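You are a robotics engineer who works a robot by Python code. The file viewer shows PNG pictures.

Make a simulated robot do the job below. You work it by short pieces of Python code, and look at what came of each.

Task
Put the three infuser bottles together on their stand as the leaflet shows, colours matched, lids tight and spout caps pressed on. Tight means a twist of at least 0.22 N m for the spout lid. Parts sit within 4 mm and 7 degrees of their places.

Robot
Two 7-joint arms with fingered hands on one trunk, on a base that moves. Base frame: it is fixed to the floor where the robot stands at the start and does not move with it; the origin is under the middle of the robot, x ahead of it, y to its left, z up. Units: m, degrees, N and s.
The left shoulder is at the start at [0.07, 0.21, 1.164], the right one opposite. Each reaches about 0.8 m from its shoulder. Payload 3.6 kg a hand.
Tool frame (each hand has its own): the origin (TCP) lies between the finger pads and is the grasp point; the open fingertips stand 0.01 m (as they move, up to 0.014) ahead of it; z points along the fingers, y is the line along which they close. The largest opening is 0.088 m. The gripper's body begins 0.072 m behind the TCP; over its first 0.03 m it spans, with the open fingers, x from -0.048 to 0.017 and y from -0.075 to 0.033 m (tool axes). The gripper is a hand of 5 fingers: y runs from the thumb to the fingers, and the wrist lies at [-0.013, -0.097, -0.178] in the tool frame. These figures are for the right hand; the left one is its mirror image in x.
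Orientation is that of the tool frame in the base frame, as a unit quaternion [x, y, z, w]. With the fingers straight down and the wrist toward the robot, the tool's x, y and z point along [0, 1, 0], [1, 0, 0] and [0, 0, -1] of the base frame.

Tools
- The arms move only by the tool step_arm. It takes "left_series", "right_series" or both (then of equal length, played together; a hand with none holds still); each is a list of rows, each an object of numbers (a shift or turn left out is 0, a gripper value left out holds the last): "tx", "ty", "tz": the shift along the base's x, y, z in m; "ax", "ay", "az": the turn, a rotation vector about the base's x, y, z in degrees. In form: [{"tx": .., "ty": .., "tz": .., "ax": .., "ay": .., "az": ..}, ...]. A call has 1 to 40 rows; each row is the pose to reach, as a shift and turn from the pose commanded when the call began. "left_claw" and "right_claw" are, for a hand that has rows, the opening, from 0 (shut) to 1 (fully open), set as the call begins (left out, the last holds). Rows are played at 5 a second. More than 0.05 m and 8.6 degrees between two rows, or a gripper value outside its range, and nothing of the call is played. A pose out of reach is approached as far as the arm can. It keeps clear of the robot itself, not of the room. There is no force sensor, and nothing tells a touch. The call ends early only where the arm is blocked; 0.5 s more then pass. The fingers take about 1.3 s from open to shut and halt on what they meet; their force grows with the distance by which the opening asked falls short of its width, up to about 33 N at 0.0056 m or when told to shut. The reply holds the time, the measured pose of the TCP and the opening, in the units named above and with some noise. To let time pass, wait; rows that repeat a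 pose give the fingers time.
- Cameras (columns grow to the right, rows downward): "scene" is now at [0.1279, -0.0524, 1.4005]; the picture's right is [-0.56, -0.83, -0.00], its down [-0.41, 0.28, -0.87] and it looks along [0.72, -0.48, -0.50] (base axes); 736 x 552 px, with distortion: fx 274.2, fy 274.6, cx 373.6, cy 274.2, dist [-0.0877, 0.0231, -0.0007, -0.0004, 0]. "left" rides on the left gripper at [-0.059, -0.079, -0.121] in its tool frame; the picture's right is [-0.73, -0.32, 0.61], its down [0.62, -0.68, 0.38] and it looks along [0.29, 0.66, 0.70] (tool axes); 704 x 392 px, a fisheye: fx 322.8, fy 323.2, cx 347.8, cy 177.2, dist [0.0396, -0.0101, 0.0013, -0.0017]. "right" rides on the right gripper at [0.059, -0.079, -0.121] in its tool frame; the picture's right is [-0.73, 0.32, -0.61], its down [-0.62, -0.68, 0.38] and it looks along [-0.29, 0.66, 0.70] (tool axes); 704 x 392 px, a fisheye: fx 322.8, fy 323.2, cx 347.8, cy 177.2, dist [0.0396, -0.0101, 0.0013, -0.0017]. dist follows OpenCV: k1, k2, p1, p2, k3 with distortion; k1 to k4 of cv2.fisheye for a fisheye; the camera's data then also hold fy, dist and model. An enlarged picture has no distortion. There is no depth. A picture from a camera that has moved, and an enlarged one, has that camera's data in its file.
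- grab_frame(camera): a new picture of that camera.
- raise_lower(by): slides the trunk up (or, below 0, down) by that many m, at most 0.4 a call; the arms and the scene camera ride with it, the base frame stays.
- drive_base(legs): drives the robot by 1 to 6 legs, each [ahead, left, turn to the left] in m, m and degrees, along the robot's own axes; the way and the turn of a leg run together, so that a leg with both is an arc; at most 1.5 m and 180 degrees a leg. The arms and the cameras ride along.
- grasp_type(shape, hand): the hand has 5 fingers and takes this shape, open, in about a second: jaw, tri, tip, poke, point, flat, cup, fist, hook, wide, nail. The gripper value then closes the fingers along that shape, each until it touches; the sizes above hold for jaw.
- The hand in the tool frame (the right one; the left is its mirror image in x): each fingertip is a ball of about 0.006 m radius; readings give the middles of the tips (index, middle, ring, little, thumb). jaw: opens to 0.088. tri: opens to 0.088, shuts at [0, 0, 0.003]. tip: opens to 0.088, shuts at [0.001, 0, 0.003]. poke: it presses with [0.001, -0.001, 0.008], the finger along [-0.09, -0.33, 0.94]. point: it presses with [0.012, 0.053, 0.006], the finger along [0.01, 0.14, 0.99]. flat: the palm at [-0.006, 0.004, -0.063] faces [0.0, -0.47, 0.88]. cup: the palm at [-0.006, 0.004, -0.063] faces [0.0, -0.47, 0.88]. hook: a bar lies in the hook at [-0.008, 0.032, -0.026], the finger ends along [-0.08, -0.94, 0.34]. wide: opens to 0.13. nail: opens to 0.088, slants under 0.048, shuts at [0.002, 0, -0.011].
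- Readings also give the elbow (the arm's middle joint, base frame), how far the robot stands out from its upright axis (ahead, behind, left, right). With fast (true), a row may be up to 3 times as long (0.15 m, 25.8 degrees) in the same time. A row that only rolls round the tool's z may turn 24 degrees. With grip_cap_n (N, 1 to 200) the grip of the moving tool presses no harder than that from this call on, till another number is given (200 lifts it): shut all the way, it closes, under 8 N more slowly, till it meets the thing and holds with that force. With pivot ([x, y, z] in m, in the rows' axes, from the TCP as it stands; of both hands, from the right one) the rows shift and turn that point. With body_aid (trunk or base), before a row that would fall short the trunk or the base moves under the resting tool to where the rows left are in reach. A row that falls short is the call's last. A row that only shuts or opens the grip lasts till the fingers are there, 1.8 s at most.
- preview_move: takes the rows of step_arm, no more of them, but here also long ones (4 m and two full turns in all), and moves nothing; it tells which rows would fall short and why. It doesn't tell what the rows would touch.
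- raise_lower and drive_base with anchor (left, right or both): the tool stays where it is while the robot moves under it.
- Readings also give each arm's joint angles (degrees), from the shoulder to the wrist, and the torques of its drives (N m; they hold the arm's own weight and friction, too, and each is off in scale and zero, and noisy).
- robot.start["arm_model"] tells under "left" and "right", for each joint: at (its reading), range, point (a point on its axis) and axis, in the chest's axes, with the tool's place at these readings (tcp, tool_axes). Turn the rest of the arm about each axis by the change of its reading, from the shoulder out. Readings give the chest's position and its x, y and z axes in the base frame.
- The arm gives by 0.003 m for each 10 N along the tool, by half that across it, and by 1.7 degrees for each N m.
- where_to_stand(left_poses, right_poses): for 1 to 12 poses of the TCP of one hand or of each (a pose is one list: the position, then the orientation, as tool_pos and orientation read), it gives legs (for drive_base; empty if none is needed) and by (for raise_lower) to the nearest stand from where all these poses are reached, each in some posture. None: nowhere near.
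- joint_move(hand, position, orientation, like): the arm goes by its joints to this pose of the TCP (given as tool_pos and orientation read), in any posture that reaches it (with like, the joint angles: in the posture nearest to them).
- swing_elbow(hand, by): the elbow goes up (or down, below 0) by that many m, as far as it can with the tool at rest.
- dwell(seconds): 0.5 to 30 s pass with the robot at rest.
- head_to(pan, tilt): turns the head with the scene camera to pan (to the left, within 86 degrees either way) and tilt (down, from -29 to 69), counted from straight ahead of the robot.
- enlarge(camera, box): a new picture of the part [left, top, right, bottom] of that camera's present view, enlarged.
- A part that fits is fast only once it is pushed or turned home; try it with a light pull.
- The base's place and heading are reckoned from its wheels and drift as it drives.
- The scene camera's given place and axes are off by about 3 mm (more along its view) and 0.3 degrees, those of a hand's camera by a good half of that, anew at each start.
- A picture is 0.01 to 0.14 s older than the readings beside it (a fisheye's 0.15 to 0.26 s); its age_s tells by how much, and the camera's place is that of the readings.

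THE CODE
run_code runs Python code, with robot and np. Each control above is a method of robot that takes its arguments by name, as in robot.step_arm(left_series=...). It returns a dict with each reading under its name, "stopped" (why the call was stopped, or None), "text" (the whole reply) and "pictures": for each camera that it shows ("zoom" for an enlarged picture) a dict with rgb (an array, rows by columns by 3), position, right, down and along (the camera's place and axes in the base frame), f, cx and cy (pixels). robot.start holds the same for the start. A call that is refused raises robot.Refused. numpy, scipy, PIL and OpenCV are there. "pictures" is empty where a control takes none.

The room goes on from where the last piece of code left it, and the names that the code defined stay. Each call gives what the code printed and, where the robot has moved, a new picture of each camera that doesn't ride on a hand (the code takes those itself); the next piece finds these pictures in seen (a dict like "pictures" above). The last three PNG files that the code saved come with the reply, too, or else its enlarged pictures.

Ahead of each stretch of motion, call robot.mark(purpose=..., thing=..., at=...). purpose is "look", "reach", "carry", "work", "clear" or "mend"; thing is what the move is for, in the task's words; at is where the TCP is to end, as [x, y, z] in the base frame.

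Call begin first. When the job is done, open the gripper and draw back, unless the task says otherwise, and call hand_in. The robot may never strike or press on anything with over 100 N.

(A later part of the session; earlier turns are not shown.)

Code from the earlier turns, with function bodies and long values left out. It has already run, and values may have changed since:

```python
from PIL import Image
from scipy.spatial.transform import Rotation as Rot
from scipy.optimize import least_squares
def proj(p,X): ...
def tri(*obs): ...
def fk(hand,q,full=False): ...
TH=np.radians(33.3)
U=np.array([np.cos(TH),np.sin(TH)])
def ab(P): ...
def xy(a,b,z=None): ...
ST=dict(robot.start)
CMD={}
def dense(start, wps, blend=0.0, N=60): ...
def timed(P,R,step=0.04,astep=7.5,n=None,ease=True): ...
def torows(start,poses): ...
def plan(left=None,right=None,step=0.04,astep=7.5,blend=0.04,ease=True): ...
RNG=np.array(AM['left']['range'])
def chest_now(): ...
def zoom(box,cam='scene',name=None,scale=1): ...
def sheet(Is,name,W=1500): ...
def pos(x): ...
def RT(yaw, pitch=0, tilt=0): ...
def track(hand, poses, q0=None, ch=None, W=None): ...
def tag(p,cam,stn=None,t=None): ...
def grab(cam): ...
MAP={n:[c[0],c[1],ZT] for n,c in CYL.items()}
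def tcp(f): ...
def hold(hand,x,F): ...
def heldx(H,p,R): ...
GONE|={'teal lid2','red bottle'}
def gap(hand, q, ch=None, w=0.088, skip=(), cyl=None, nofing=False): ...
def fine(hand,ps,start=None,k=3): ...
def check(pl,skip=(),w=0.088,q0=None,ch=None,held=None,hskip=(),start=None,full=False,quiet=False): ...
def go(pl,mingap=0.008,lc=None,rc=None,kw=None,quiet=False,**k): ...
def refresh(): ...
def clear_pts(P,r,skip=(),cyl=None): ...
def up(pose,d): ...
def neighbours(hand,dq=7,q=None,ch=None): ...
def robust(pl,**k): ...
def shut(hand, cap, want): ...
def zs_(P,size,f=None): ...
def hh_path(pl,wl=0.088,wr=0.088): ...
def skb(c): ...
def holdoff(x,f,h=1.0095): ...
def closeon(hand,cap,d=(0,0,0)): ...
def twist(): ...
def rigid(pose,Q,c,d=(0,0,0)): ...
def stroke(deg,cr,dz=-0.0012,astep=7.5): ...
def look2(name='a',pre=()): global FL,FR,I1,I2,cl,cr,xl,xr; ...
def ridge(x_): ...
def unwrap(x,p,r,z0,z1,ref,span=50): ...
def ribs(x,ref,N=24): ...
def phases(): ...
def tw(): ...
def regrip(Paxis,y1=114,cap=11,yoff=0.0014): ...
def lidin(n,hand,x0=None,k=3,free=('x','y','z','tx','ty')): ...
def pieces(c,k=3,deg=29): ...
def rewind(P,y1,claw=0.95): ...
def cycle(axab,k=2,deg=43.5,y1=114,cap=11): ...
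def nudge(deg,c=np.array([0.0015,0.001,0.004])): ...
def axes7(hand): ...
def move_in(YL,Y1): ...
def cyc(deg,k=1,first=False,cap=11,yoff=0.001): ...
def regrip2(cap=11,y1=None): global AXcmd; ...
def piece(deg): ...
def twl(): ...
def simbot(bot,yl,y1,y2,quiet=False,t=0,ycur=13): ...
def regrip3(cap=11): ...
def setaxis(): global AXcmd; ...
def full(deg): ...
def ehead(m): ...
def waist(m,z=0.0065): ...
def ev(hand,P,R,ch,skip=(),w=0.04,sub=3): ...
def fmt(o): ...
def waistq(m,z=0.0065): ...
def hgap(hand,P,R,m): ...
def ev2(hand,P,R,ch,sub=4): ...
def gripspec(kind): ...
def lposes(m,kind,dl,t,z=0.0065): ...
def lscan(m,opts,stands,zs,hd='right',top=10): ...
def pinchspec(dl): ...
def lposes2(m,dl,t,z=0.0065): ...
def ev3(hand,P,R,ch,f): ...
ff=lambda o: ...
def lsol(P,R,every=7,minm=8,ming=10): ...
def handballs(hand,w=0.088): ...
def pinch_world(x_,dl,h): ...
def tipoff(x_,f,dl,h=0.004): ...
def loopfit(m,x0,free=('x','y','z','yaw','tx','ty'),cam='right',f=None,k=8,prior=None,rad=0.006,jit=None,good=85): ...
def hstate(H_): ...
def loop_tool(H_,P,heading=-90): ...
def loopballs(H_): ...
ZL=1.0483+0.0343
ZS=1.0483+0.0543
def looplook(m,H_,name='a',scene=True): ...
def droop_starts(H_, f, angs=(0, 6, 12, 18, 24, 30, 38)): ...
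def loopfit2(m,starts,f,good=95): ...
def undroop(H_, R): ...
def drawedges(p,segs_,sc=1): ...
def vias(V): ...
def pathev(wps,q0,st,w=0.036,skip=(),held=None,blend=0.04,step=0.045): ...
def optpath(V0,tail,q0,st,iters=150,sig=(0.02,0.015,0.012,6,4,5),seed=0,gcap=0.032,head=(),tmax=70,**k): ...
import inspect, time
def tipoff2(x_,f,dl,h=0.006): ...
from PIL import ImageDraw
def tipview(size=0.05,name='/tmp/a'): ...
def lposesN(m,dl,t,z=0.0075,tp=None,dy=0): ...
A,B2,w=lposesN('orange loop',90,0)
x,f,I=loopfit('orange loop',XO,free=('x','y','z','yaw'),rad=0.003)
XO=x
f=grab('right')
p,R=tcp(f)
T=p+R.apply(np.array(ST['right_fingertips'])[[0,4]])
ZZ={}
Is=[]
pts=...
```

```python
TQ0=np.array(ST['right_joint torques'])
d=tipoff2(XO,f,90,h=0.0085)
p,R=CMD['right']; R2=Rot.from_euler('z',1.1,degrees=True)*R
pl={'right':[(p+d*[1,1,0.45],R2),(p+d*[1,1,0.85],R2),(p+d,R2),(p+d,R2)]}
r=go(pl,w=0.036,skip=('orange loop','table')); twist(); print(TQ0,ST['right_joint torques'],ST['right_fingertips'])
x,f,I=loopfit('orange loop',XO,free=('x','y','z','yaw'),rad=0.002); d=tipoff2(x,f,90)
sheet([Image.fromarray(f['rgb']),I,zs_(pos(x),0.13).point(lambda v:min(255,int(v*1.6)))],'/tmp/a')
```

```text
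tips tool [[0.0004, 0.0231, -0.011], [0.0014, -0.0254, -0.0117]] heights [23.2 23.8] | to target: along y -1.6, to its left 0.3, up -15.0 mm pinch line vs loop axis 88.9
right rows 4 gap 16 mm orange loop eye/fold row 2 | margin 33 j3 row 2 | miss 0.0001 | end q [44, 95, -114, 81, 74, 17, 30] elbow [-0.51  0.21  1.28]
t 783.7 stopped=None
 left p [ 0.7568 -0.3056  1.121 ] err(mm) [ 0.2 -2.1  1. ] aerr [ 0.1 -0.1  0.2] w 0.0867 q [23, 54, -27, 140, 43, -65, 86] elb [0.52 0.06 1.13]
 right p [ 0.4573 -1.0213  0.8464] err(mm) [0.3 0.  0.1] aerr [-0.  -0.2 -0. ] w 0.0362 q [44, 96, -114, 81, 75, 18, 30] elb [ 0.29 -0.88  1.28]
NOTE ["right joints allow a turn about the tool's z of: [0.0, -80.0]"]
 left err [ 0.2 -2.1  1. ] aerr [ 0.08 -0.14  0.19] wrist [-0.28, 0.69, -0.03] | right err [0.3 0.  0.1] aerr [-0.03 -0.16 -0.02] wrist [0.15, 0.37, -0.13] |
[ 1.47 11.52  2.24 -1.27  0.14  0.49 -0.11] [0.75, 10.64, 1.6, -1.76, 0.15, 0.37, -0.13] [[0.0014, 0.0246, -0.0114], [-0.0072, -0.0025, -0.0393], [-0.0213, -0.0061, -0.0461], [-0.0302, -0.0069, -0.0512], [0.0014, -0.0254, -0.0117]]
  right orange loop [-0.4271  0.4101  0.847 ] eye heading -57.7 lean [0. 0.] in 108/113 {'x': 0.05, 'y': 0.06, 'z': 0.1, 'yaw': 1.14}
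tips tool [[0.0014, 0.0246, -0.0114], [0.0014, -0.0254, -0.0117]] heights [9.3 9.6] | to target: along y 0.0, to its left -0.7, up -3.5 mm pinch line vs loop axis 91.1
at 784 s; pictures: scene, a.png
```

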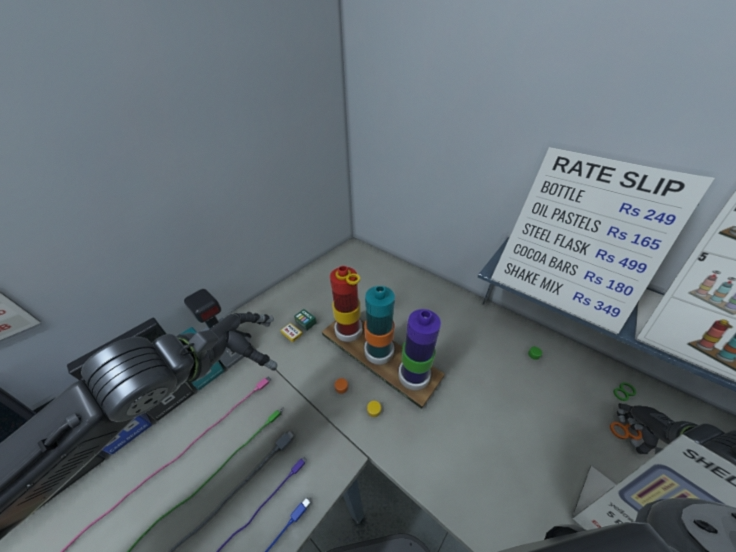

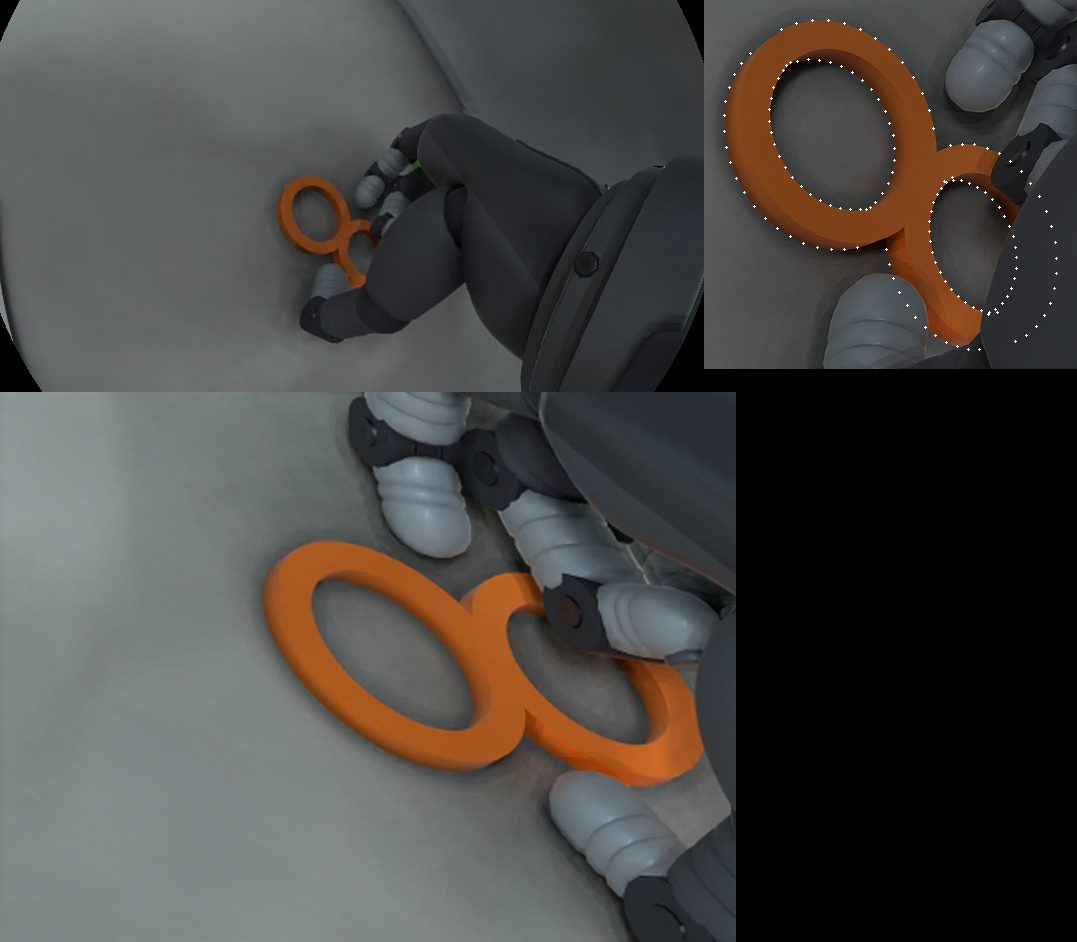

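```python
p,R=CMD['right']; tgt=(p+d*[0.7,0.7,0]+[0,0,-0.0022],R)
r=go({'right':[tgt,tgt]},w=0.036,skip=('orange loop','table')); twist(); print(ST['right_joint torques'],ST['right_fingertips'])
x,f,I=loopfit('orange loop',XO,free=('x','y','z','yaw'),rad=0.002); d=tipoff2(x,f,90); print(tcp(f)[0], CMD['right'][0])
sheet([Image.fromarray(f['rgb']),I,zs_(pos(x),0.13).point(lambda v:min(255,int(v*1.6)))],'/tmp/a')
```

```text
right rows 2 gap 14 mm orange loop eye/fold row 0 | margin 32 j3 row 0 | miss 0.0000 | end q [43, 95, -115, 80, 75, 18, 30] elbow [-0.51  0.21  1.28]
t 784.5 stopped=None
 left p [ 0.7569 -0.3057  1.1221] err(mm) [ 0.3 -2.2  2.1] aerr [ 0.1 -0.1  0.2] w 0.0867 q [23, 54, -27, 140, 43, -65, 86] elb [0.53 0.06 1.12]
 right p [ 0.4567 -1.0216  0.8452] err(mm) [-0.1  0.2  1.1] aerr [-0.1 -0.3 -0. ] w 0.0364 q [43, 95, -115, 80, 75, 18, 30] elb [ 0.29 -0.88  1.28]
NOTE ["right joints allow a turn about the tool's z of: [0.0, -80.0]"]
 left err [ 0.3 -2.2  2.1] aerr [ 0.08 -0.14  0.19] wrist [-0.31, 0.64, -0.03] | right err [-0.1  0.2  1.1] aerr [-0.07 -0.32 -0.02] wrist [-0.06, -0.32, -0.2] |
[0.36, 10.01, 0.64, -0.74, -0.06, -0.32, -0.2] [[0.0011, 0.023, -0.0109], [-0.0072, -0.0025, -0.0393], [-0.0213, -0.0061, -0.0461], [-0.0302, -0.0069, -0.0512], [0.001, -0.0241, -0.0118]]
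  right orange loop [-0.4266  0.4103  0.8498] eye heading -57.8 lean [0. 0.] in 107/109 {'x': 0.05, 'y': 0.06, 'z': 0.1, 'yaw': 1.21}
tips tool [[0.0011, 0.023, -0.0109], [0.001, -0.0241, -0.0118]] heights [6.5 7.2] | to target: along y 0.5, to its left 0.1, up -0.8 mm pinch line vs loop axis 91.2
[ 0.4563 -1.021   0.8453] [ 0.4568 -1.0218  0.8441]
at 785 s; pictures: scene, a.png
```

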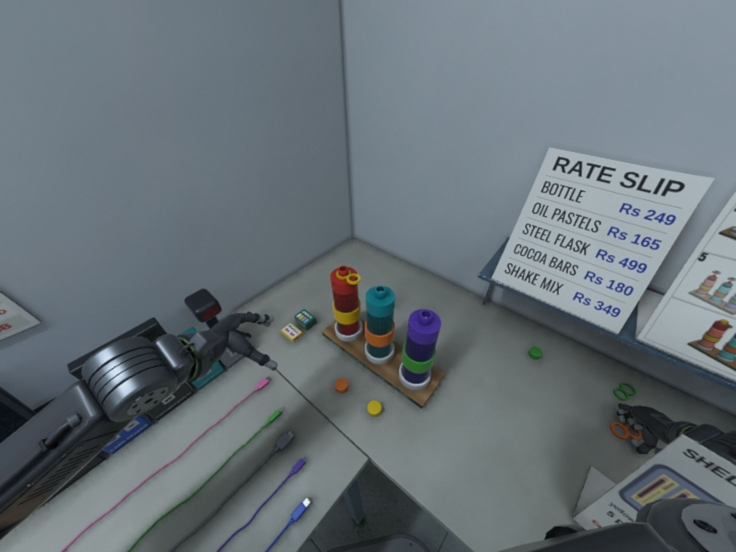

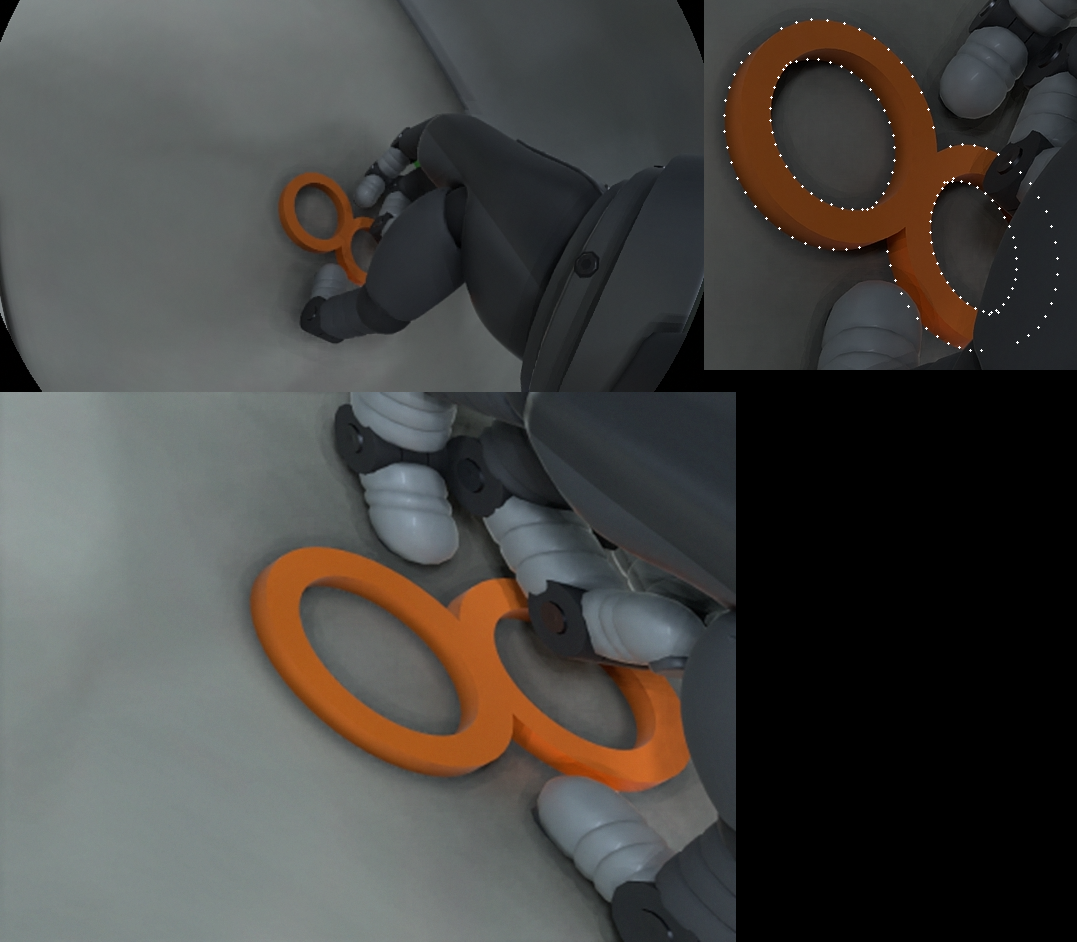

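```python
shut('right',5,0.042); twist()
x,f,I=loopfit('orange loop',x,free=('x','y','z','yaw','tx','ty'),rad=0.002); d=tipoff2(x,f,90); print(tcp(f)[0], CMD['right'][0])
sheet([Image.fromarray(f['rgb']),I,zs_(pos(x),0.13).point(lambda v:min(255,int(v*1.6)))],'/tmp/a')
```

```text
t 785.6 width 0.0196 tips [[0.0016, 0.0139, -0.0114], [-0.0072, -0.0025, -0.0393], [-0.0213, -0.0061, -0.0461], [-0.0302, -0.0069, -0.0512], [0.0004, -0.0182, -0.0106]] torq [0.27, 9.1, 0.42, -0.01, -0.1, -0.29, -0.15] None
tip distance 32.1
 left err [ 0.3 -2.   2.2] aerr [ 0.08 -0.14  0.19] wrist [-0.3, 0.64, -0.07] | right err [-0.2  0.6  1.5] aerr [ 0.03 -0.25 -0.18] wrist [-0.1, -0.29, -0.15] |
  right orange loop [-0.4276  0.4084  0.8501] eye heading -56.6 lean [-0.2  0. ] in 101/103 {'x': 0.07, 'y': 0.09, 'z': 0.14, 'yaw': 2.1, 'tx': 2.39, 'ty': 2.84}
tips tool [[0.0016, 0.0139, -0.0114], [0.0004, -0.0182, -0.0106]] heights [7.1 6.1] | to target: along y 0.6, to its left -0.0, up -0.6 mm pinch line vs loop axis 92.0
[ 0.4562 -1.0207  0.8457] [ 0.4568 -1.0218  0.8441]
at 786 s; pictures: scene, a.png
```

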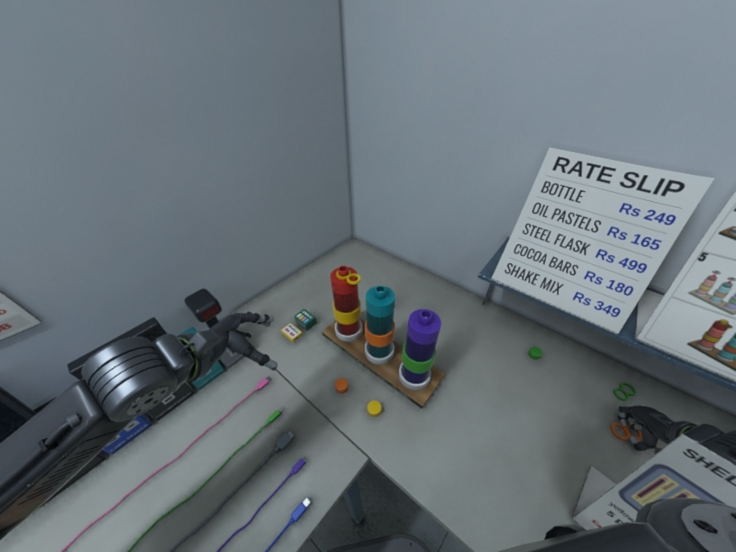

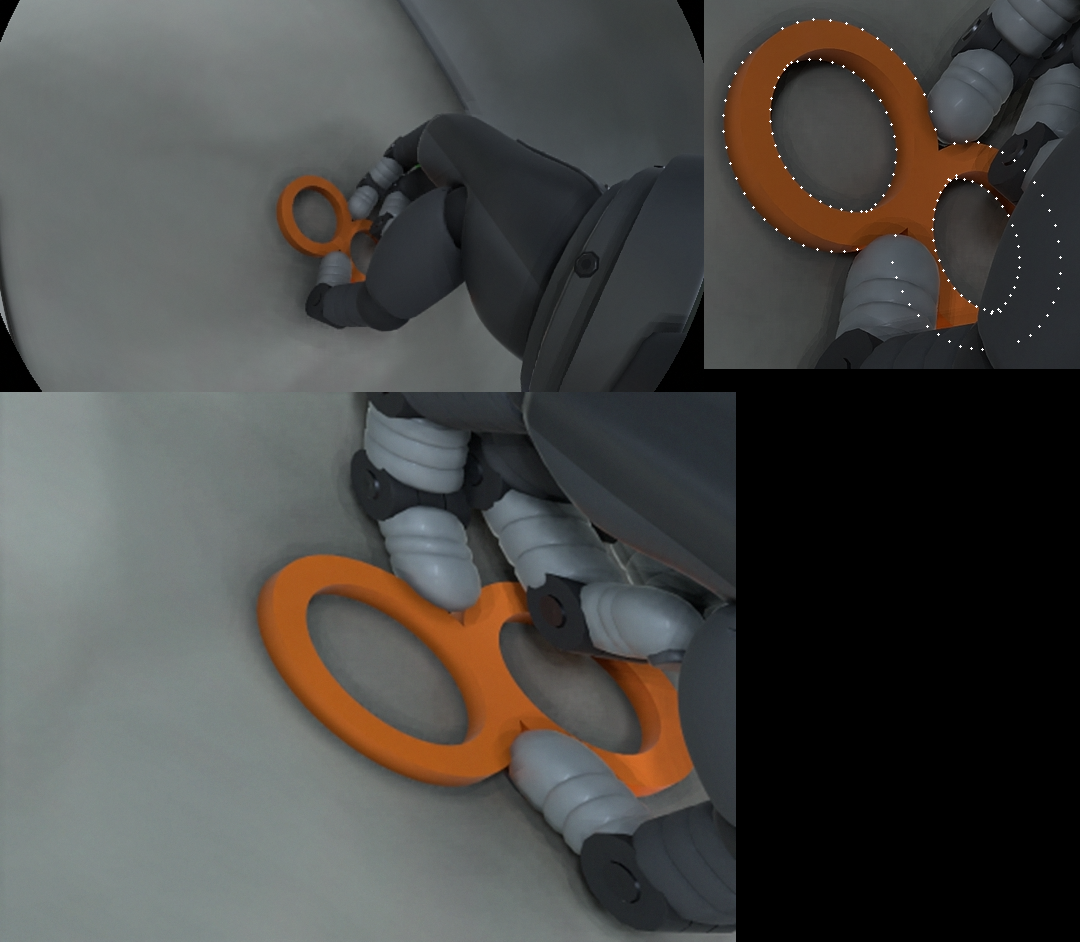

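```python
robot.mark(purpose='carry',thing='orange loop',at=[float(v) for v in B2[0]])
HL=hold('right',x,{'right':f}); hstate(HL)
p,R=CMD['right']
r=go({'right':[(p+[0,0,z_],R) for z_ in (0.005,0.012,0.018,0.018)]},w=0.02,skip=('orange loop','table')); twist(); print(ST['right_fingertips'])
f=grab('right'); x,f,I=loopfit('orange loop',heldx(HL,*tcp(f)),f=f,rad=0.002); HL2=hold('right',x,{'right':f}); hstate(HL2)
sheet([Image.fromarray(f['rgb']),I,zs_(pos(x),0.13).point(lambda v:min(255,int(v*1.6)))],'/tmp/a')
```

```text
tips in the loop frame (along, left, up): [[16.0, 15.5, 7.0], [17.2, -16.6, 6.2]] c [17.6 -1.6 -4.4] ax [-0.  0. -1.] e [-1.     0.002 -0.001]
right rows 4 gap 16 mm orange loop eye/fold row 0 | margin 33 j3 row 0 | miss 0.0001 | end q [43, 98, -112, 83, 70, 15, 33] elbow [-0.51  0.21  1.3 ]
t 786.9 stopped=None
 left p [ 0.756  -0.3076  1.1226] err(mm) [-0.6 -4.1  2.6] aerr [ 0.1 -0.1  0.2] w 0.0867 q [23, 54, -27, 140, 43, -65, 86] elb [0.53 0.06 1.12]
 right p [ 0.4573 -1.0223  0.862 ] err(mm) [ 0.5 -0.5 -0.1] aerr [ 0. -0. -0.] w 0.0182 q [43, 98, -112, 83, 71, 16, 32] elb [ 0.28 -0.88  1.29]
NOTE ["right joints allow a turn about the tool's z of: [0.0, -80.0]"]
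 left err [-0.6 -4.1  2.6] aerr [ 0.08 -0.14  0.19] wrist [-0.32, 0.7, 0.01] | right err [ 0.5 -0.5 -0.1] aerr [ 0.   -0.   -0.02] wrist [0.17, 0.47, -0.11] |
[[0.0016, 0.0139, -0.0114], [-0.0077, -0.0032, -0.0462], [-0.0215, -0.0063, -0.0534], [-0.0293, -0.0058, -0.0575], [0.0025, -0.0177, -0.0106]]
  right orange loop [-0.4274  0.4113  0.8647] eye heading -58.3 lean [-0.7  2. ] in 97/101 {'x': 0.07, 'y': 0.09, 'z': 0.14, 'yaw': 2.17, 'tx': 2.58, 'ty': 3.06}
  tips in the loop frame (along, left, up): [[15.7, 15.6, 7.4], [15.7, -16.0, 7.3]] c [17.5 -1.1 -3.2] ax [ 0.027 -0.024 -0.999] e [-1.    -0.031 -0.   ]
at 787 s; pictures: scene, a.png
```

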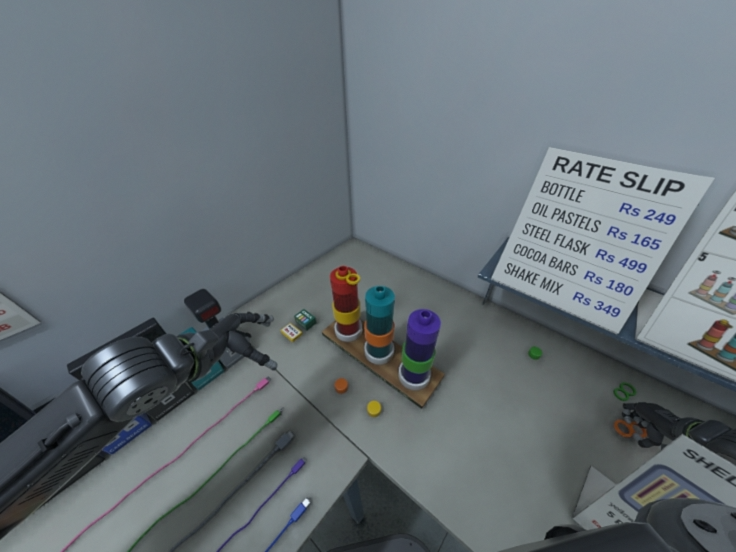

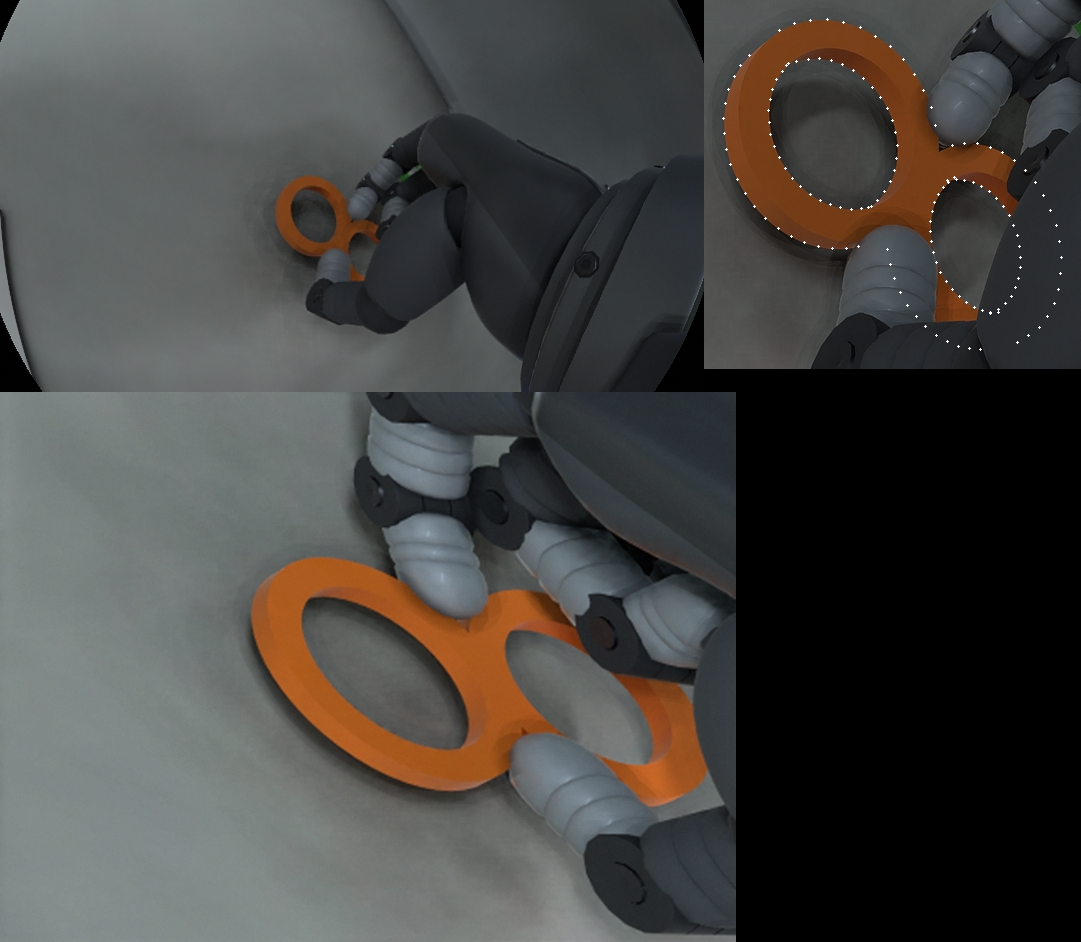

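```python
HB=loopballs(HL2)
Pt=xy(0.145,0.2252,ZS+0.010); Bh=loop_tool(HL2,Pt); Bd=loop_tool(HL2,xy(0.145,0.2252,ZL))
print(ab(Bh[0]), np.degrees((Bh[1]*RT(0,0,0).inv()).as_rotvec()))
MAP['orange loop2']=MAP['orange loop']; GONE.add('orange loop2'); GONE.add('orange loop'); refresh()
q0=np.array(ST['right_joint angles'])
V1=optpath([[-0.346,0.42,0.862,24,-2.6,-5],[-0.247,0.42,0.868,12,-4,-3]],vias([[-0.14,0.375,0.874,10,-3,-4]]),q0,CMD['right'],iters=250,tmax=40,w=0.02,sig=(0.02,0.012,0.002,6,3,4),held=HB)
pl1=plan(right=vias(V1)+vias([[-0.14,0.375,0.874,10,-3,-4]]),blend=0.04,step=0.035)
c=check(pl1,w=0.02,held={'right':HB},full=True); print(robust(pl1,w=0.02))
V2=optpath([[-0.062,0.334,0.955,12,-8,-7],[0.05,0.30,1.11,10,-6,-12]],[up(Bh,0.012),Bh],c['right'],pl1['right'][-1],iters=200,tmax=40,w=0.02,held=HB)
```

```text
[0.1276 0.2267 1.1089] [ 2.0111 -0.5107  1.7779]
start [234.917   0.017   0.      7.     74.158]
end [ 9.672  0.019 18.53   8.    28.111] [80, 71, -125, 106, 25, -50, 115] 249
[[-0.413, 0.413, 0.874, 23.828, -5.885, -3.344], [-0.261, 0.42, 0.876, 1.188, -8.295, 2.435]]
right rows 11 gap 14 mm shelf/wrist row 5 | margin 0 j1 row 7 | miss 0.0391 | end q [-66, 143, -11, 107, 164, 29, 16] elbow [-0.24  0.28  1.36] | held gap 17 table row 0
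    [44, 99, -110, 86, 71, 10, 34] 21 table/finger
    [25, 100, -89, 91, 122, 5, -8] 21 shelf/wrist
    [-20, 102, -47, 96, 163, 11, -35] 20 shelf/wrist
    [-51, 115, -25, 99, 163, 19, -16] 20 shelf/wrist
    [-64, 131, -22, 100, 163, 23, 7] 19 shelf/wrist
    [-65, 137, -22, 101, 164, 22, 16] 14 shelf/wrist
    [-66, 142, -21, 102, 164, 22, 20] 17 shelf/wrist
    [-66, 143, -18, 104, 164, 24, 20] 27 shelf/wrist
    [-66, 143, -15, 105, 164, 27, 18] 37 shelf/wrist
    [-66, 143, -12, 106, 164, 29, 16] 44 shelf/wrist
    [-66, 143, -11, 107, 164, 29, 16] 47 table/finger
   right gap 14 margin 0 miss 0.039 end [-66, 143, -11, 107, 164, 29, 16]
   right gap 14 margin 0 miss 0.039 end [-66, 143, -11, 107, 164, 29, 16]
   right gap 9 margin 0 miss 0.000 end [92, 67, -141, 106, 25, -48, 122]
0.008555328357289158
start [915.287   0.016   0.     10.      6.253]
end [900.436   0.023   0.     11.      6.18 ] [-43, 147, 12, 111, 164, 2, 30] 119
[[-0.03, 0.305, 0.952, 10.59, -11.322, 2.313], [0.095, 0.277, 1.135, 19.337, -7.442, -12.805]]
at 787 s; pictures: none, as the robot has not moved
```

```python
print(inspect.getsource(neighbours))
def multi(wps,q0,st,w=0.02,skip=(),held=None,blend=0.04,steps=(0.035,),qs=None,Ws=(None,),sub=3):
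    out=[]; ch=chest_now()
    for stp in steps:
        ps0=timed(*dense(st,wps,blend),stp,7.5,ease=True); ps=fine('right',ps0,st,sub)
        for q in qs or [q0]:
            for W_ in Ws:
                tr=track('right',ps,q,ch,W_); G=[gap('right',q_,ch,w,skip) for q_,e in tr[sub-1::sub]]; M=min(np.minimum(q_-RNG[:,0],RNG[:,1]-q_).min() for q_,e in tr); g=min(G,key=lambda g:g[0])
                Q=np.array([q]+[q_ for q_,e in tr[sub-1::sub]]); out.append((g[0],M,max(e for q_,e in tr),np.abs(np.diff(Q,axis=0)).max(),tr[-1][0],g[1:]))
    return out
def showm(o):
    for g,M,e,dq,q,n in o: print('   gap %.0f %s/%s margin %.0f miss %.3f dq %.0f'%(g*1000,*n,M,e,dq),np.round(q).astype(int).tolist())
QS=[q0]+list(neighbours('right'))[1:]
WS_=(None,[1,1,1,1,3,3,3],[3,3,3,3,1,1,1])
END1=[-0.14,0.375,0.874,10,-3,-2]
for V in ([[-0.346,0.42,0.864,28.85,-2.6,-15],[-0.2,0.418,0.878,10,-3.7,3]],[[-0.39,0.42,0.864,29,-1,-12],[-0.247,0.421,0.872,7.2,-5.5,-3.7]],[[-0.41,0.42,0.864,29,0,-12],[-0.30,0.421,0.868,16,-3,-9],[-0.22,0.41,0.872,8,-4,-3]]):
    print(V); showm(multi(vias(V+[END1]),q0,CMD['right'],qs=QS,Ws=WS_))
```

```text
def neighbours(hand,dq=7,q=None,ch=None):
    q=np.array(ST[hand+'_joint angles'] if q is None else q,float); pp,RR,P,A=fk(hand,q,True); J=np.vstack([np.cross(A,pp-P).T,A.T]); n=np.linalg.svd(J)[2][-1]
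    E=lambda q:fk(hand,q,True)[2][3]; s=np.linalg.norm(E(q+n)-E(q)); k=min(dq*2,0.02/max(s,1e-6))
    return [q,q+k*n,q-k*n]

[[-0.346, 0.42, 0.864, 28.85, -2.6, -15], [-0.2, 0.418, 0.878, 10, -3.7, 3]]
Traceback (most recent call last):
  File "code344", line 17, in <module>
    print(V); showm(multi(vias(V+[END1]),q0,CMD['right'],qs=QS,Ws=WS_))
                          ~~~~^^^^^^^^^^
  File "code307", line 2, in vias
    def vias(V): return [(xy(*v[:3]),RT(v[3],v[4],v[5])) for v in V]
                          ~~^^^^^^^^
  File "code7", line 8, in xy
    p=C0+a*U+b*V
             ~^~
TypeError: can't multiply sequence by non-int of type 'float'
at 787 s; pictures: none, as the robot has not moved
```

```python
V=np.array([np.sin(TH),-np.cos(TH)]); print(U,V,ab(CMD['right'][0]))
import dis,builtins,types
used={}
def gl(code,acc):
    for i in dis.get_instructions(code):
        if i.opname in('LOAD_GLOBAL','LOAD_NAME'): acc.add(i.argval)
    for k in code.co_consts:
        if isinstance(k,types.CodeType): gl(k,acc)
    return acc
for n_,v_ in list(globals().items()):
    if isinstance(v_,types.FunctionType) and v_.__globals__ is globals():
        for g_ in gl(v_.__code__,set()):
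            if g_ in globals() and not callable(globals()[g_]) and not isinstance(globals()[g_],types.ModuleType): used.setdefault(g_,[]).append(n_)
print({k:v[:4] for k,v in used.items() if len(k)<=3})
```

```text
[0.84   0.5425] [ 0.5425 -0.84  ] [-0.4415  0.4207  0.8621]
{'MOD': ['fk'], 'U': ['ab', 'xy', 'ona', 'online'], 'V': ['ab', 'xy', 'onb'], 'C0': ['ab', 'xy', 'setroom', 'guess'], 'ST': ['upd', 'meas', 'brief', 'chest_now'], 'CMD': ['sync', 'plan', 'brief', 'play'], 'e0': ['ik_all'], 'f0': ['ik_all'], 'RT0': ['ik_all'], 'RNG': ['ik_all', 'track', 'check', 'anchored'], 'WT': ['ik_all'], '_d4': ['ik_all'], '_q4': ['ik_all'], 'SH': ['ik_all'], 'PSI': ['ik_all'], 'TH': ['chest_at', 'RT', 'basenow', 'setroom'], 'HUE': ['iscol'], 'Is': ['show'], 'CYL': ['clear_pts', 'refresh', '_clear0'], 'BOX': ['clear_pts', 'refresh', '_clear0', 'drawbox'], 'DEL': ['corr', '_bundle0'], 'STN': ['tag', 'newstand', 'relocate', '_bundle0'], 'SHP': ['fitpart', 'vis_overlay', 'coarse', 'look'], 'MAP': ['guess', 'loopinit', 'bundle', 'refresh'], 'KEY': ['observe', 'rekey', 'pullkeys'], 'OBS': ['observe', '_bundle0'], 'ZT': ['loopinit', 'refresh', '_clear0', '_bundle0'], 'PAR': ['par', '_bundle0', 'obs_offset'], 'PRI': ['par', '_bundle0'], 'HT': ['refresh', 'heldballs'], 'RD': ['refresh', 'heldballs'], 'cp': ['rel'], 'cR': ['rel'], 'BRD': ['_clear0', 'edges_board'], 'P3': ['wayin'], 'zc': ['wayin'], 'zl_': ['wayin'], 'R3_': ['wayin'], 'PIN': ['pinch_off', 'down_disc', 'disc_chain'], 'c_': ['stroke', 'rewind', 'ribs', 'nudge'], 'I1': ['look2'], 'xl': ['look2', 'phases', 'cycle', 'move_in'], 'I2': ['look2'], 'n': ['look2', 'cycle', 'cyc', 'regrip2'], 'xr': ['phases', 'cycle', 'move_in', 'setaxis'], 'FL': ['phases', 'move_in'], 'cl': ['phases'], 'FR': ['phases'], 'bot': ['move_in', 'full'], 'bl':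 ['move_in'], 'br': ['move_in'], 'Y1': ['cyc', 'regrip2', 'regrip3'], 'Z0': ['cyc', 'regrip2', 'regrip3'], 'T0': ['cyc', 'regrip2', 'regrip3'], 'cr': ['regrip2', 'setaxis'], 'AX0': ['regrip3'], 'LB': ['waistq', 'lposes', 'lposes2', 'looplook']}
at 787 s; pictures: none, as the robot has not moved
```

```python
for VV in ([[-0.346,0.42,0.864,28.85,-2.6,-15],[-0.2,0.418,0.878,10,-3.7,3]],[[-0.39,0.42,0.864,29,-1,-12],[-0.247,0.421,0.872,7.2,-5.5,-3.7]],[[-0.41,0.42,0.864,29,0,-12],[-0.30,0.421,0.868,16,-3,-9],[-0.22,0.41,0.872,8,-4,-3]]):
    print(VV); showm(multi(vias(VV+[END1]),q0,CMD['right'],qs=QS,Ws=WS_))
print(np.round(QS).astype(int).tolist())
```

```text
[[-0.346, 0.42, 0.864, 28.85, -2.6, -15], [-0.2, 0.418, 0.878, 10, -3.7, 3]]
   gap 17 shelf/wrist margin 0 miss 0.000 dq 44 [92, 66, -141, 106, 26, -50, 120]
   gap 17 shelf/wrist margin 18 miss 0.000 dq 38 [80, 70, -125, 106, 27, -52, 113]
   gap 17 shelf/wrist margin 0 miss 0.000 dq 47 [88, 68, -135, 106, 27, -51, 117]
   gap 17 shelf/wrist margin 4 miss 0.000 dq 49 [89, 67, -137, 106, 27, -50, 118]
   gap 17 shelf/wrist margin 0 miss 0.043 dq 91 [-66, 144, -12, 107, 164, 28, 16]
   gap 17 shelf/wrist margin 8 miss 0.000 dq 43 [84, 69, -130, 106, 27, -52, 115]
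   gap 17 shelf/wrist margin 4 miss 0.000 dq 35 [89, 67, -137, 106, 27, -50, 118]
   gap 17 shelf/wrist margin 8 miss 0.000 dq 31 [88, 68, -136, 106, 27, -51, 118]
   gap 17 shelf/wrist margin 1 miss 0.000 dq 39 [88, 68, -135, 106, 27, -51, 117]
[[-0.39, 0.42, 0.864, 29, -1, -12], [-0.247, 0.421, 0.872, 7.2, -5.5, -3.7]]
   gap 18 table/finger margin 0 miss 0.044 dq 76 [-66, 143, -11, 106, 164, 29, 14]
   gap 18 table/finger margin 0 miss 0.043 dq 84 [-66, 144, -12, 107, 164, 28, 15]
   gap 18 table/finger margin 0 miss 0.044 dq 77 [-66, 142, -11, 106, 164, 29, 14]
   gap 18 table/finger margin 0 miss 0.044 dq 71 [-66, 143, -11, 107, 164, 29, 15]
   gap 18 table/finger margin 0 miss 0.043 dq 81 [-66, 144, -12, 107, 164, 28, 15]
   gap 18 table/finger margin 0 miss 0.044 dq 74 [-66, 142, -11, 106, 164, 29, 14]
   gap 15 board/fore margin 0 miss 0.000 dq 36 [93, 66, -142, 106, 26, -49, 121]
   gap 18 table/finger margin 0 miss 0.043 dq 94 [-66, 144, -12, 107, 164, 28, 15]
   gap 14 board/fore margin 1 miss 0.000 dq 39 [90, 67, -138, 106, 27, -50, 119]
[[-0.41, 0.42, 0.864, 29, 0, -12], [-0.3, 0.421, 0.868, 16, -3, -9], [-0.22, 0.41, 0.872, 8, -4, -3]]
   gap 18 table/thumb margin 0 miss 0.044 dq 78 [-66, 143, -11, 107, 164, 29, 14]
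   gap 18 table/thumb margin 0 miss 0.043 dq 88 [-66, 144, -12, 107, 164, 28, 16]
   gap 18 table/thumb margin 0 miss 0.044 dq 66 [-66, 142, -11, 106, 164, 29, 14]
   gap 18 table/thumb margin 0 miss 0.045 dq 70 [-66, 143, -11, 106, 163, 28, 15]
   gap 18 table/thumb margin 0 miss 0.044 dq 76 [-66, 144, -12, 106, 163, 28, 16]
   gap 18 table/thumb margin 0 miss 0.044 dq 62 [-66, 142, -11, 106, 164, 29, 14]
   gap 18 table/thumb margin 0 miss 0.044 dq 80 [-66, 143, -11, 107, 164, 29, 14]
   gap 18 table/thumb margin 0 miss 0.045 dq 91 [-66, 144, -12, 106, 162, 28, 17]
   gap 18 table/thumb margin 0 miss 0.044 dq 71 [-66, 142, -11, 106, 164, 29, 14]
[[43, 98, -112, 83, 71, 16, 32], [33, 98, -104, 83, 75, 17, 30], [53, 99, -120, 83, 67, 14, 34]]
at 787 s; pictures: none, as the robot has not moved
```

```python
def pose_of(q,hand='right'):
    ch=chest_now(); pp,RR=fk(hand,np.array(q,float),True)[:2]; return ch[1]@pp+ch[0],Rot.from_matrix(ch[1]@RR)
def ypt(R,y0=20):
    s=least_squares(lambda v:(RT(*v)*R.inv()).as_rotvec(),[y0,0,0]); return s.x
for qe in([78,72,-122,106,30,-50,110],[70,74,-115,106,40,-50,100]):
  for t in np.linspace(0,1,8):
    q=q0+(np.array(qe)-q0)*t; p,R=pose_of(q); print(np.round(q).astype(int).tolist(),np.round(ab(p),3),np.round(ypt(R),1))
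  print()
def rcost(VV,tail,st,qs,Ws,w,held,gcap=0.025,skip=(),steps=(0.035,)):
    o=multi(vias(VV)+list(tail),qs[0],st,w,skip=skip,qs=qs,Ws=Ws,sub=2,steps=steps)
    ps=timed(*dense(st,vias(VV)+list(tail),0.04),0.035,7.5,ease=True)
    hg=min(clear_pts(ab(R.apply(held[:,:3])+p),held[:,3],())[0] for p,R in ps) if held is not None else 1
    c=np.mean([-min(g,gcap)*1000+1.0*max(0,16-M)+2000*max(0,e-0.0005)+0.5*max(0,dq-14) for g,M,e,dq,q,n in o])+2*max(0,10-hg*1000)+0.5*len(ps)
    return c,min(x_[0] for x_ in o),min(x_[1] for x_ in o),max(x_[3] for x_ in o),hg,len(ps)
def ropt(V0,tail,st,qs,Ws,w=0.02,held=None,sig=(0.02,0.012,0.003,6,4,5),tmax=80,seed=0,**k):
    rng=np.random.default_rng(seed); VV=np.array(V0,float); best=rcost(VV,tail,st,qs,Ws,w,held,**k); t0=time.time(); print('start',np.round(best,3)); i=0
    while time.time()-t0<tmax:
        V2_=VV.copy(); j=rng.integers(len(VV)); V2_[j]+=rng.normal(size=6)*sig*(rng.random(6)<0.6)*rng.choice([0.5,1,1.6]); i+=1
        if rng.random()<0.3 and j+1<len(VV): V2_[j+1]+=V2_[j]-VV[j]
        c=rcost(V2_,tail,st,qs,Ws,w,held,**k)
        if c[0]<best[0]: best,VV=c,V2_
    print('end',np.round(best,3),i,np.round(VV,3).tolist()); return VV
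```

```text
[43, 98, -112, 83, 71, 16, 32] [-0.442  0.419  0.862] [33.5  0.1 -0. ]
[48, 95, -113, 87, 65, 6, 43] [-0.392  0.394  0.837] [30.2 -6.6 -5.5]
[53, 91, -115, 90, 59, -3, 54] [-0.346  0.374  0.822] [ 26.8 -12.4  -8. ]
[58, 87, -116, 93, 53, -13, 66] [-0.303  0.36   0.816] [ 23.5 -16.4  -8.1]
[63, 83, -118, 96, 47, -22, 77] [-0.262  0.353  0.818] [ 20.3 -18.   -6.7]
[68, 80, -119, 100, 42, -31, 88] [-0.222  0.353  0.828] [ 17.  -16.7  -4.6]
[73, 76, -121, 103, 36, -41, 99] [-0.183  0.359  0.846] [ 13.5 -12.6  -3.2]
[78, 72, -122, 106, 30, -50, 110] [-0.143  0.368  0.872] [ 9.6 -6.1 -3.4]

[43, 98, -112, 83, 71, 16, 32] [-0.442  0.419  0.862] [33.5  0.1 -0. ]
[47, 95, -112, 87, 66, 6, 42] [-0.396  0.395  0.838] [30.  -6.6 -5.1]
[51, 91, -113, 90, 62, -3, 52] [-0.353  0.374  0.823] [ 26.4 -12.6  -7.7]
[55, 88, -113, 93, 58, -13, 61] [-0.312  0.356  0.816] [ 22.9 -17.4  -8. ]
[59, 84, -114, 96, 53, -22, 71] [-0.275  0.344  0.816] [ 19.6 -20.4  -6.6]
[62, 81, -114, 100, 49, -31, 81] [-0.239  0.337  0.821] [ 16.4 -21.   -4.4]
[66, 77, -115, 103, 44, -41, 90] [-0.205  0.335  0.833] [ 13.1 -19.3  -2. ]
[70, 74, -115, 106, 40, -50, 100] [-0.172  0.336  0.851] [  9.4 -15.3  -0.3]
at 787 s; pictures: none, as the robot has not moved
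```

```python
VR=ropt([[-0.39,0.42,0.864,31,-1,-12],[-0.33,0.42,0.864,26,-3,-14],[-0.22,0.415,0.876,10,-3.7,0]],vias([END1]),CMD['right'],QS,(None,[1,1,1,1,3,3,3]),held=HB,tmax=150)
showm(multi(vias(list(VR)+[END1]),q0,CMD['right'],qs=QS,Ws=WS_))
```

```text
start [84.249  0.004  0.    87.848  0.012 11.   ]
end [-9.356  0.018 16.137 31.354  0.014 12.   ] 150 [[-0.335, 0.422, 0.867, 33.852, 1.275, -12.855], [-0.328, 0.408, 0.866, 22.985, -5.589, -14.679], [-0.219, 0.408, 0.873, 1.177, -11.923, -0.459]]
   gap 18 table/thumb margin 17 miss 0.000 dq 24 [81, 70, -126, 106, 27, -52, 113]
   gap 18 table/thumb margin 27 miss 0.000 dq 17 [71, 72, -114, 106, 26, -54, 109]
   gap 18 table/thumb margin 22 miss 0.000 dq 43 [72, 72, -115, 106, 27, -54, 110]
   gap 18 table/thumb margin 15 miss 0.000 dq 34 [82, 70, -128, 106, 27, -52, 114]
   gap 18 table/thumb margin 27 miss 0.000 dq 21 [68, 72, -110, 106, 26, -54, 108]
   gap 18 table/thumb margin 20 miss 0.000 dq 53 [75, 71, -118, 106, 27, -53, 111]
   gap 18 table/thumb margin 23 miss 0.000 dq 15 [75, 71, -119, 106, 27, -53, 111]
   gap 18 table/thumb margin 26 miss 0.000 dq 13 [65, 73, -107, 106, 26, -55, 107]
   gap 18 table/thumb margin 0 miss 0.000 dq 32 [88, 68, -135, 106, 27, -51, 117]
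at 787 s; pictures: none, as the robot has not moved
```

```python
pl1=plan(right=vias(list(VR)+[END1]),blend=0.04,step=0.035)
r=go(pl1,w=0.02,held={'right':HB}); twist(); print(ST['right_fingertips'])
f=grab('right'); x,f,I=loopfit('orange loop',heldx(HL2,*tcp(f)),f=f,rad=0.002); HL3=hold('right',x,{'right':f}); hstate(HL3)
sheet([Image.fromarray(f['rgb']),I,zs_(pos(x),0.13).point(lambda v:min(255,int(v*1.4)))],'/tmp/a')
```

```text
right rows 12 gap 18 mm table/thumb row 0 | margin 18 j3 row 5 | miss 0.0001 | end q [80, 70, -125, 106, 27, -52, 113] elbow [-0.39  0.28  1.25] | held gap 14 table row 3
t 789.9 stopped=None
 left p [ 0.7571 -0.3056  1.1209] err(mm) [ 0.5 -2.1  0.9] aerr [ 0.1 -0.1  0.2] w 0.0867 q [24, 54, -26, 140, 44, -66, 87] elb [0.52 0.06 1.12]
 right p [ 0.6858 -0.8218  0.8721] err(mm) [ 0.6 -2.  -1.9] aerr [ 0.   0.3 -0.2] w 0.0178 q [74, 72, -116, 107, 27, -54, 110] elb [ 0.41 -0.87  1.24]
NOTE ["right joints allow a turn about the tool's z of: [130.0, -50.0]"]
 left err [ 0.5 -2.1  0.9] aerr [ 0.08 -0.14  0.19] wrist [-0.3, 0.66, -0.06] | right err [ 0.6 -2.  -1.9] aerr [ 0.02  0.34 -0.19] wrist [-0.32, -0.09, -0.06] |
[[0.0016, 0.0139, -0.0114], [-0.007, -0.0019, -0.0476], [-0.0206, -0.0043, -0.054], [-0.0308, -0.005, -0.0584], [0.0014, -0.0169, -0.0113]]
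  right orange loop [-0.1258  0.3717  0.875 ] eye heading -79.6 lean [ 0.1 -4.2] in 96/97 {'x': 0.03, 'y': 0.11, 'z': 0.16, 'yaw': 2.22, 'tx': 2.71, 'ty': 2.86}
  tips in the loop frame (along, left, up): [[15.5, 15.1, 8.6], [15.4, -15.7, 8.5]] c [17.1 -1.4 -3. ] ax [-0.016  0.002 -1.   ] e [-0.999  0.011 -0.033]
at 790 s; pictures: scene, a.png
```

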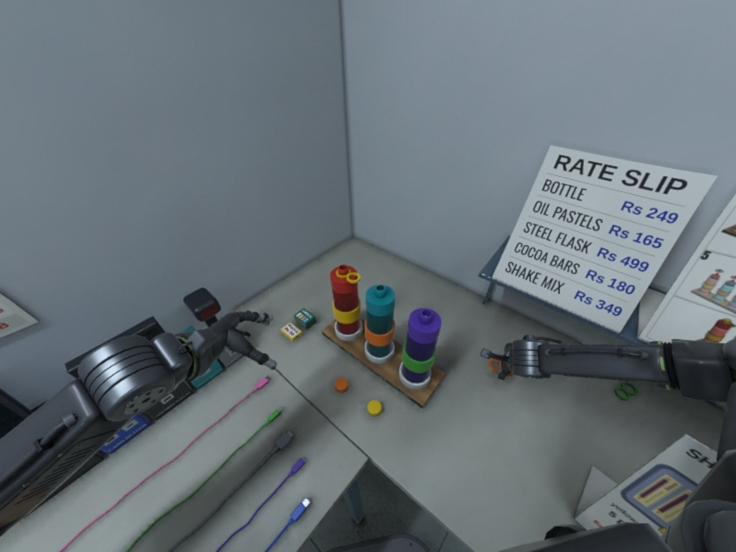

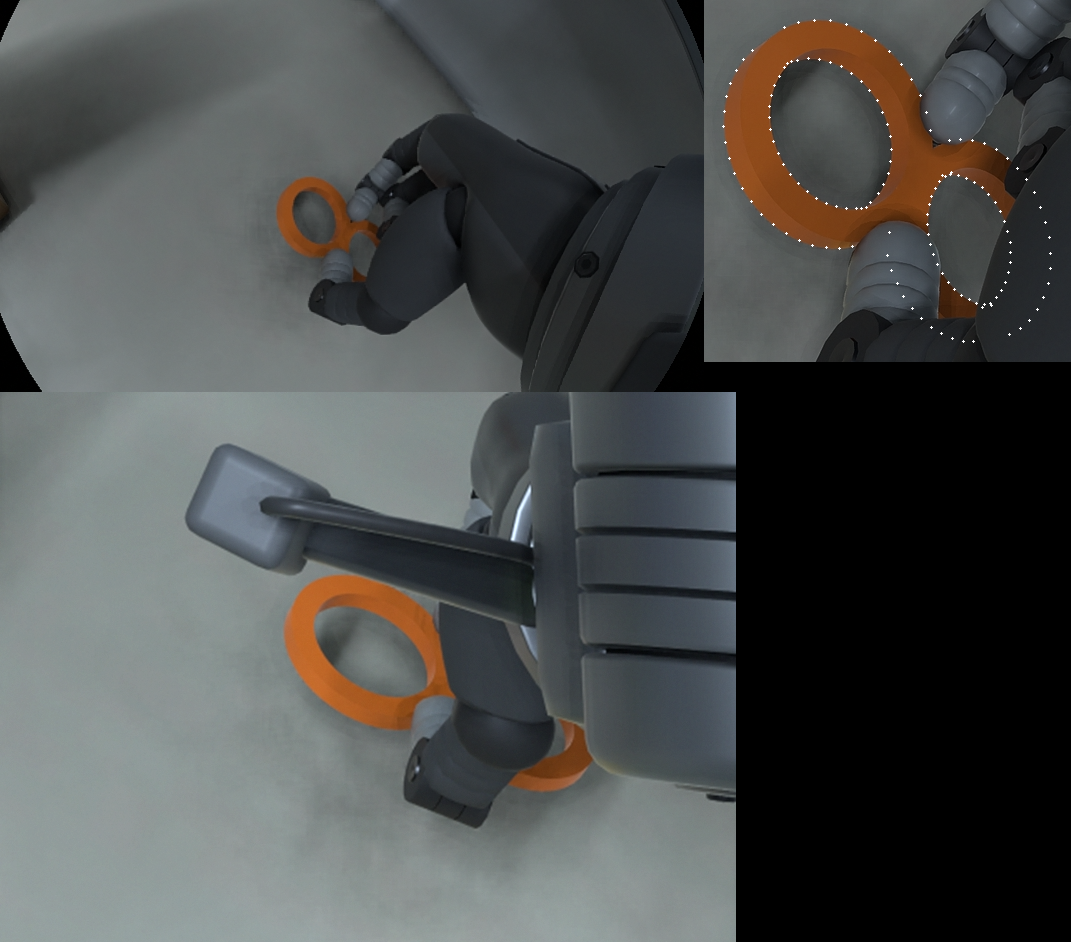

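```python
HB=loopballs(HL3)
Pt=xy(0.145,0.2252,ZS+0.008); Bh=loop_tool(HL3,Pt); Bd=loop_tool(HL3,xy(0.145,0.2252,ZL))
print(ab(Bh[0]), np.degrees((Bh[1]*RT(0,0,0).inv()).as_rotvec()))
q0=np.array(ST['right_joint angles'])
V2=optpath([[-0.062,0.334,0.955,12,-8,-7],[0.05,0.30,1.11,10,-6,-12]],[up(Bh,0.012),Bh],q0,CMD['right'],iters=250,tmax=50,w=0.02,held=HB)
pl2=plan(right=vias(V2)+[up(Bh,0.012),Bh],blend=0.04,step=0.04)
c=check(pl2,w=0.02,held={'right':HB},full=True); print(robust(pl2,w=0.02))
print(robot.preview_move(right_series=torows(CMD['right'],pl2['right']+[up(Bd,0.014),Bd]))['text'])
```

```text
[0.1279 0.2264 1.1078] [-0.5763  0.7318 -0.6093]
start [32.352  0.011  0.78  10.    15.414]
end [26.288  0.011  1.16  10.    15.451] [119, 16, -129, 97, 85, -80, 126] 249
[[-0.088, 0.321, 0.939, 16.86, -11.069, -10.586], [0.038, 0.317, 1.098, 9.505, -8.123, -18.416]]
right rows 13 gap 11 mm teal lid spout/thumb row 12 | margin 0 j6 row 12 | miss 0.0001 | end q [118, 16, -128, 97, 84, -81, 126] elbow [-0.13  0.21  1.41] | held gap 6 teal lid spout row 12
    [75, 73, -116, 109, 30, -53, 107] 41 table/finger
    [79, 75, -115, 113, 36, -53, 102] 58 board/fore
    [82, 75, -113, 116, 41, -53, 99] 51 purple lid/cam
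    [85, 74, -111, 118, 46, -56, 98] 43 purple lid/cam
    [87, 72, -109, 118, 49, -59, 99] 42 shelf/fold
    [90, 70, -106, 118, 52, -63, 101] 38 shelf/fold
    [93, 67, -104, 117, 55, -66, 102] 35 purple lid/thumb
    [95, 63, -102, 116, 57, -69, 104] 32 purple lid/thumb
    [97, 56, -101, 114, 59, -77, 109] 33 purple lid spout/thumb
    [108, 44, -112, 110, 65, -80, 117] 36 purple lid spout/thumb
    [116, 29, -122, 104, 75, -80, 123] 30 teal lid spout/thumb
    [119, 18, -127, 98, 83, -81, 125] 19 teal lid spout/thumb
    [118, 16, -128, 97, 84, -81, 126] 11 teal lid spout/thumb
   right gap 11 margin 0 miss 0.000 end [118, 16, -128, 97, 84, -81, 126]
   right gap 11 margin 0 miss 0.000 end [118, 16, -128, 97, 84, -81, 126]
   right gap 11 margin 0 miss 0.000 end [118, 16, -128, 97, 84, -81, 126]
0.010980737172585265
every row is in reach
right fingertips at the last pose, as now bent (base frame): [[0.839, -0.56, 1.09], [0.823, -0.551, 1.127], [0.81, -0.557, 1.134], [0.801, -0.562, 1.138], [0.822, -0.535, 1.09]]
at 790 s; pictures: scene
```

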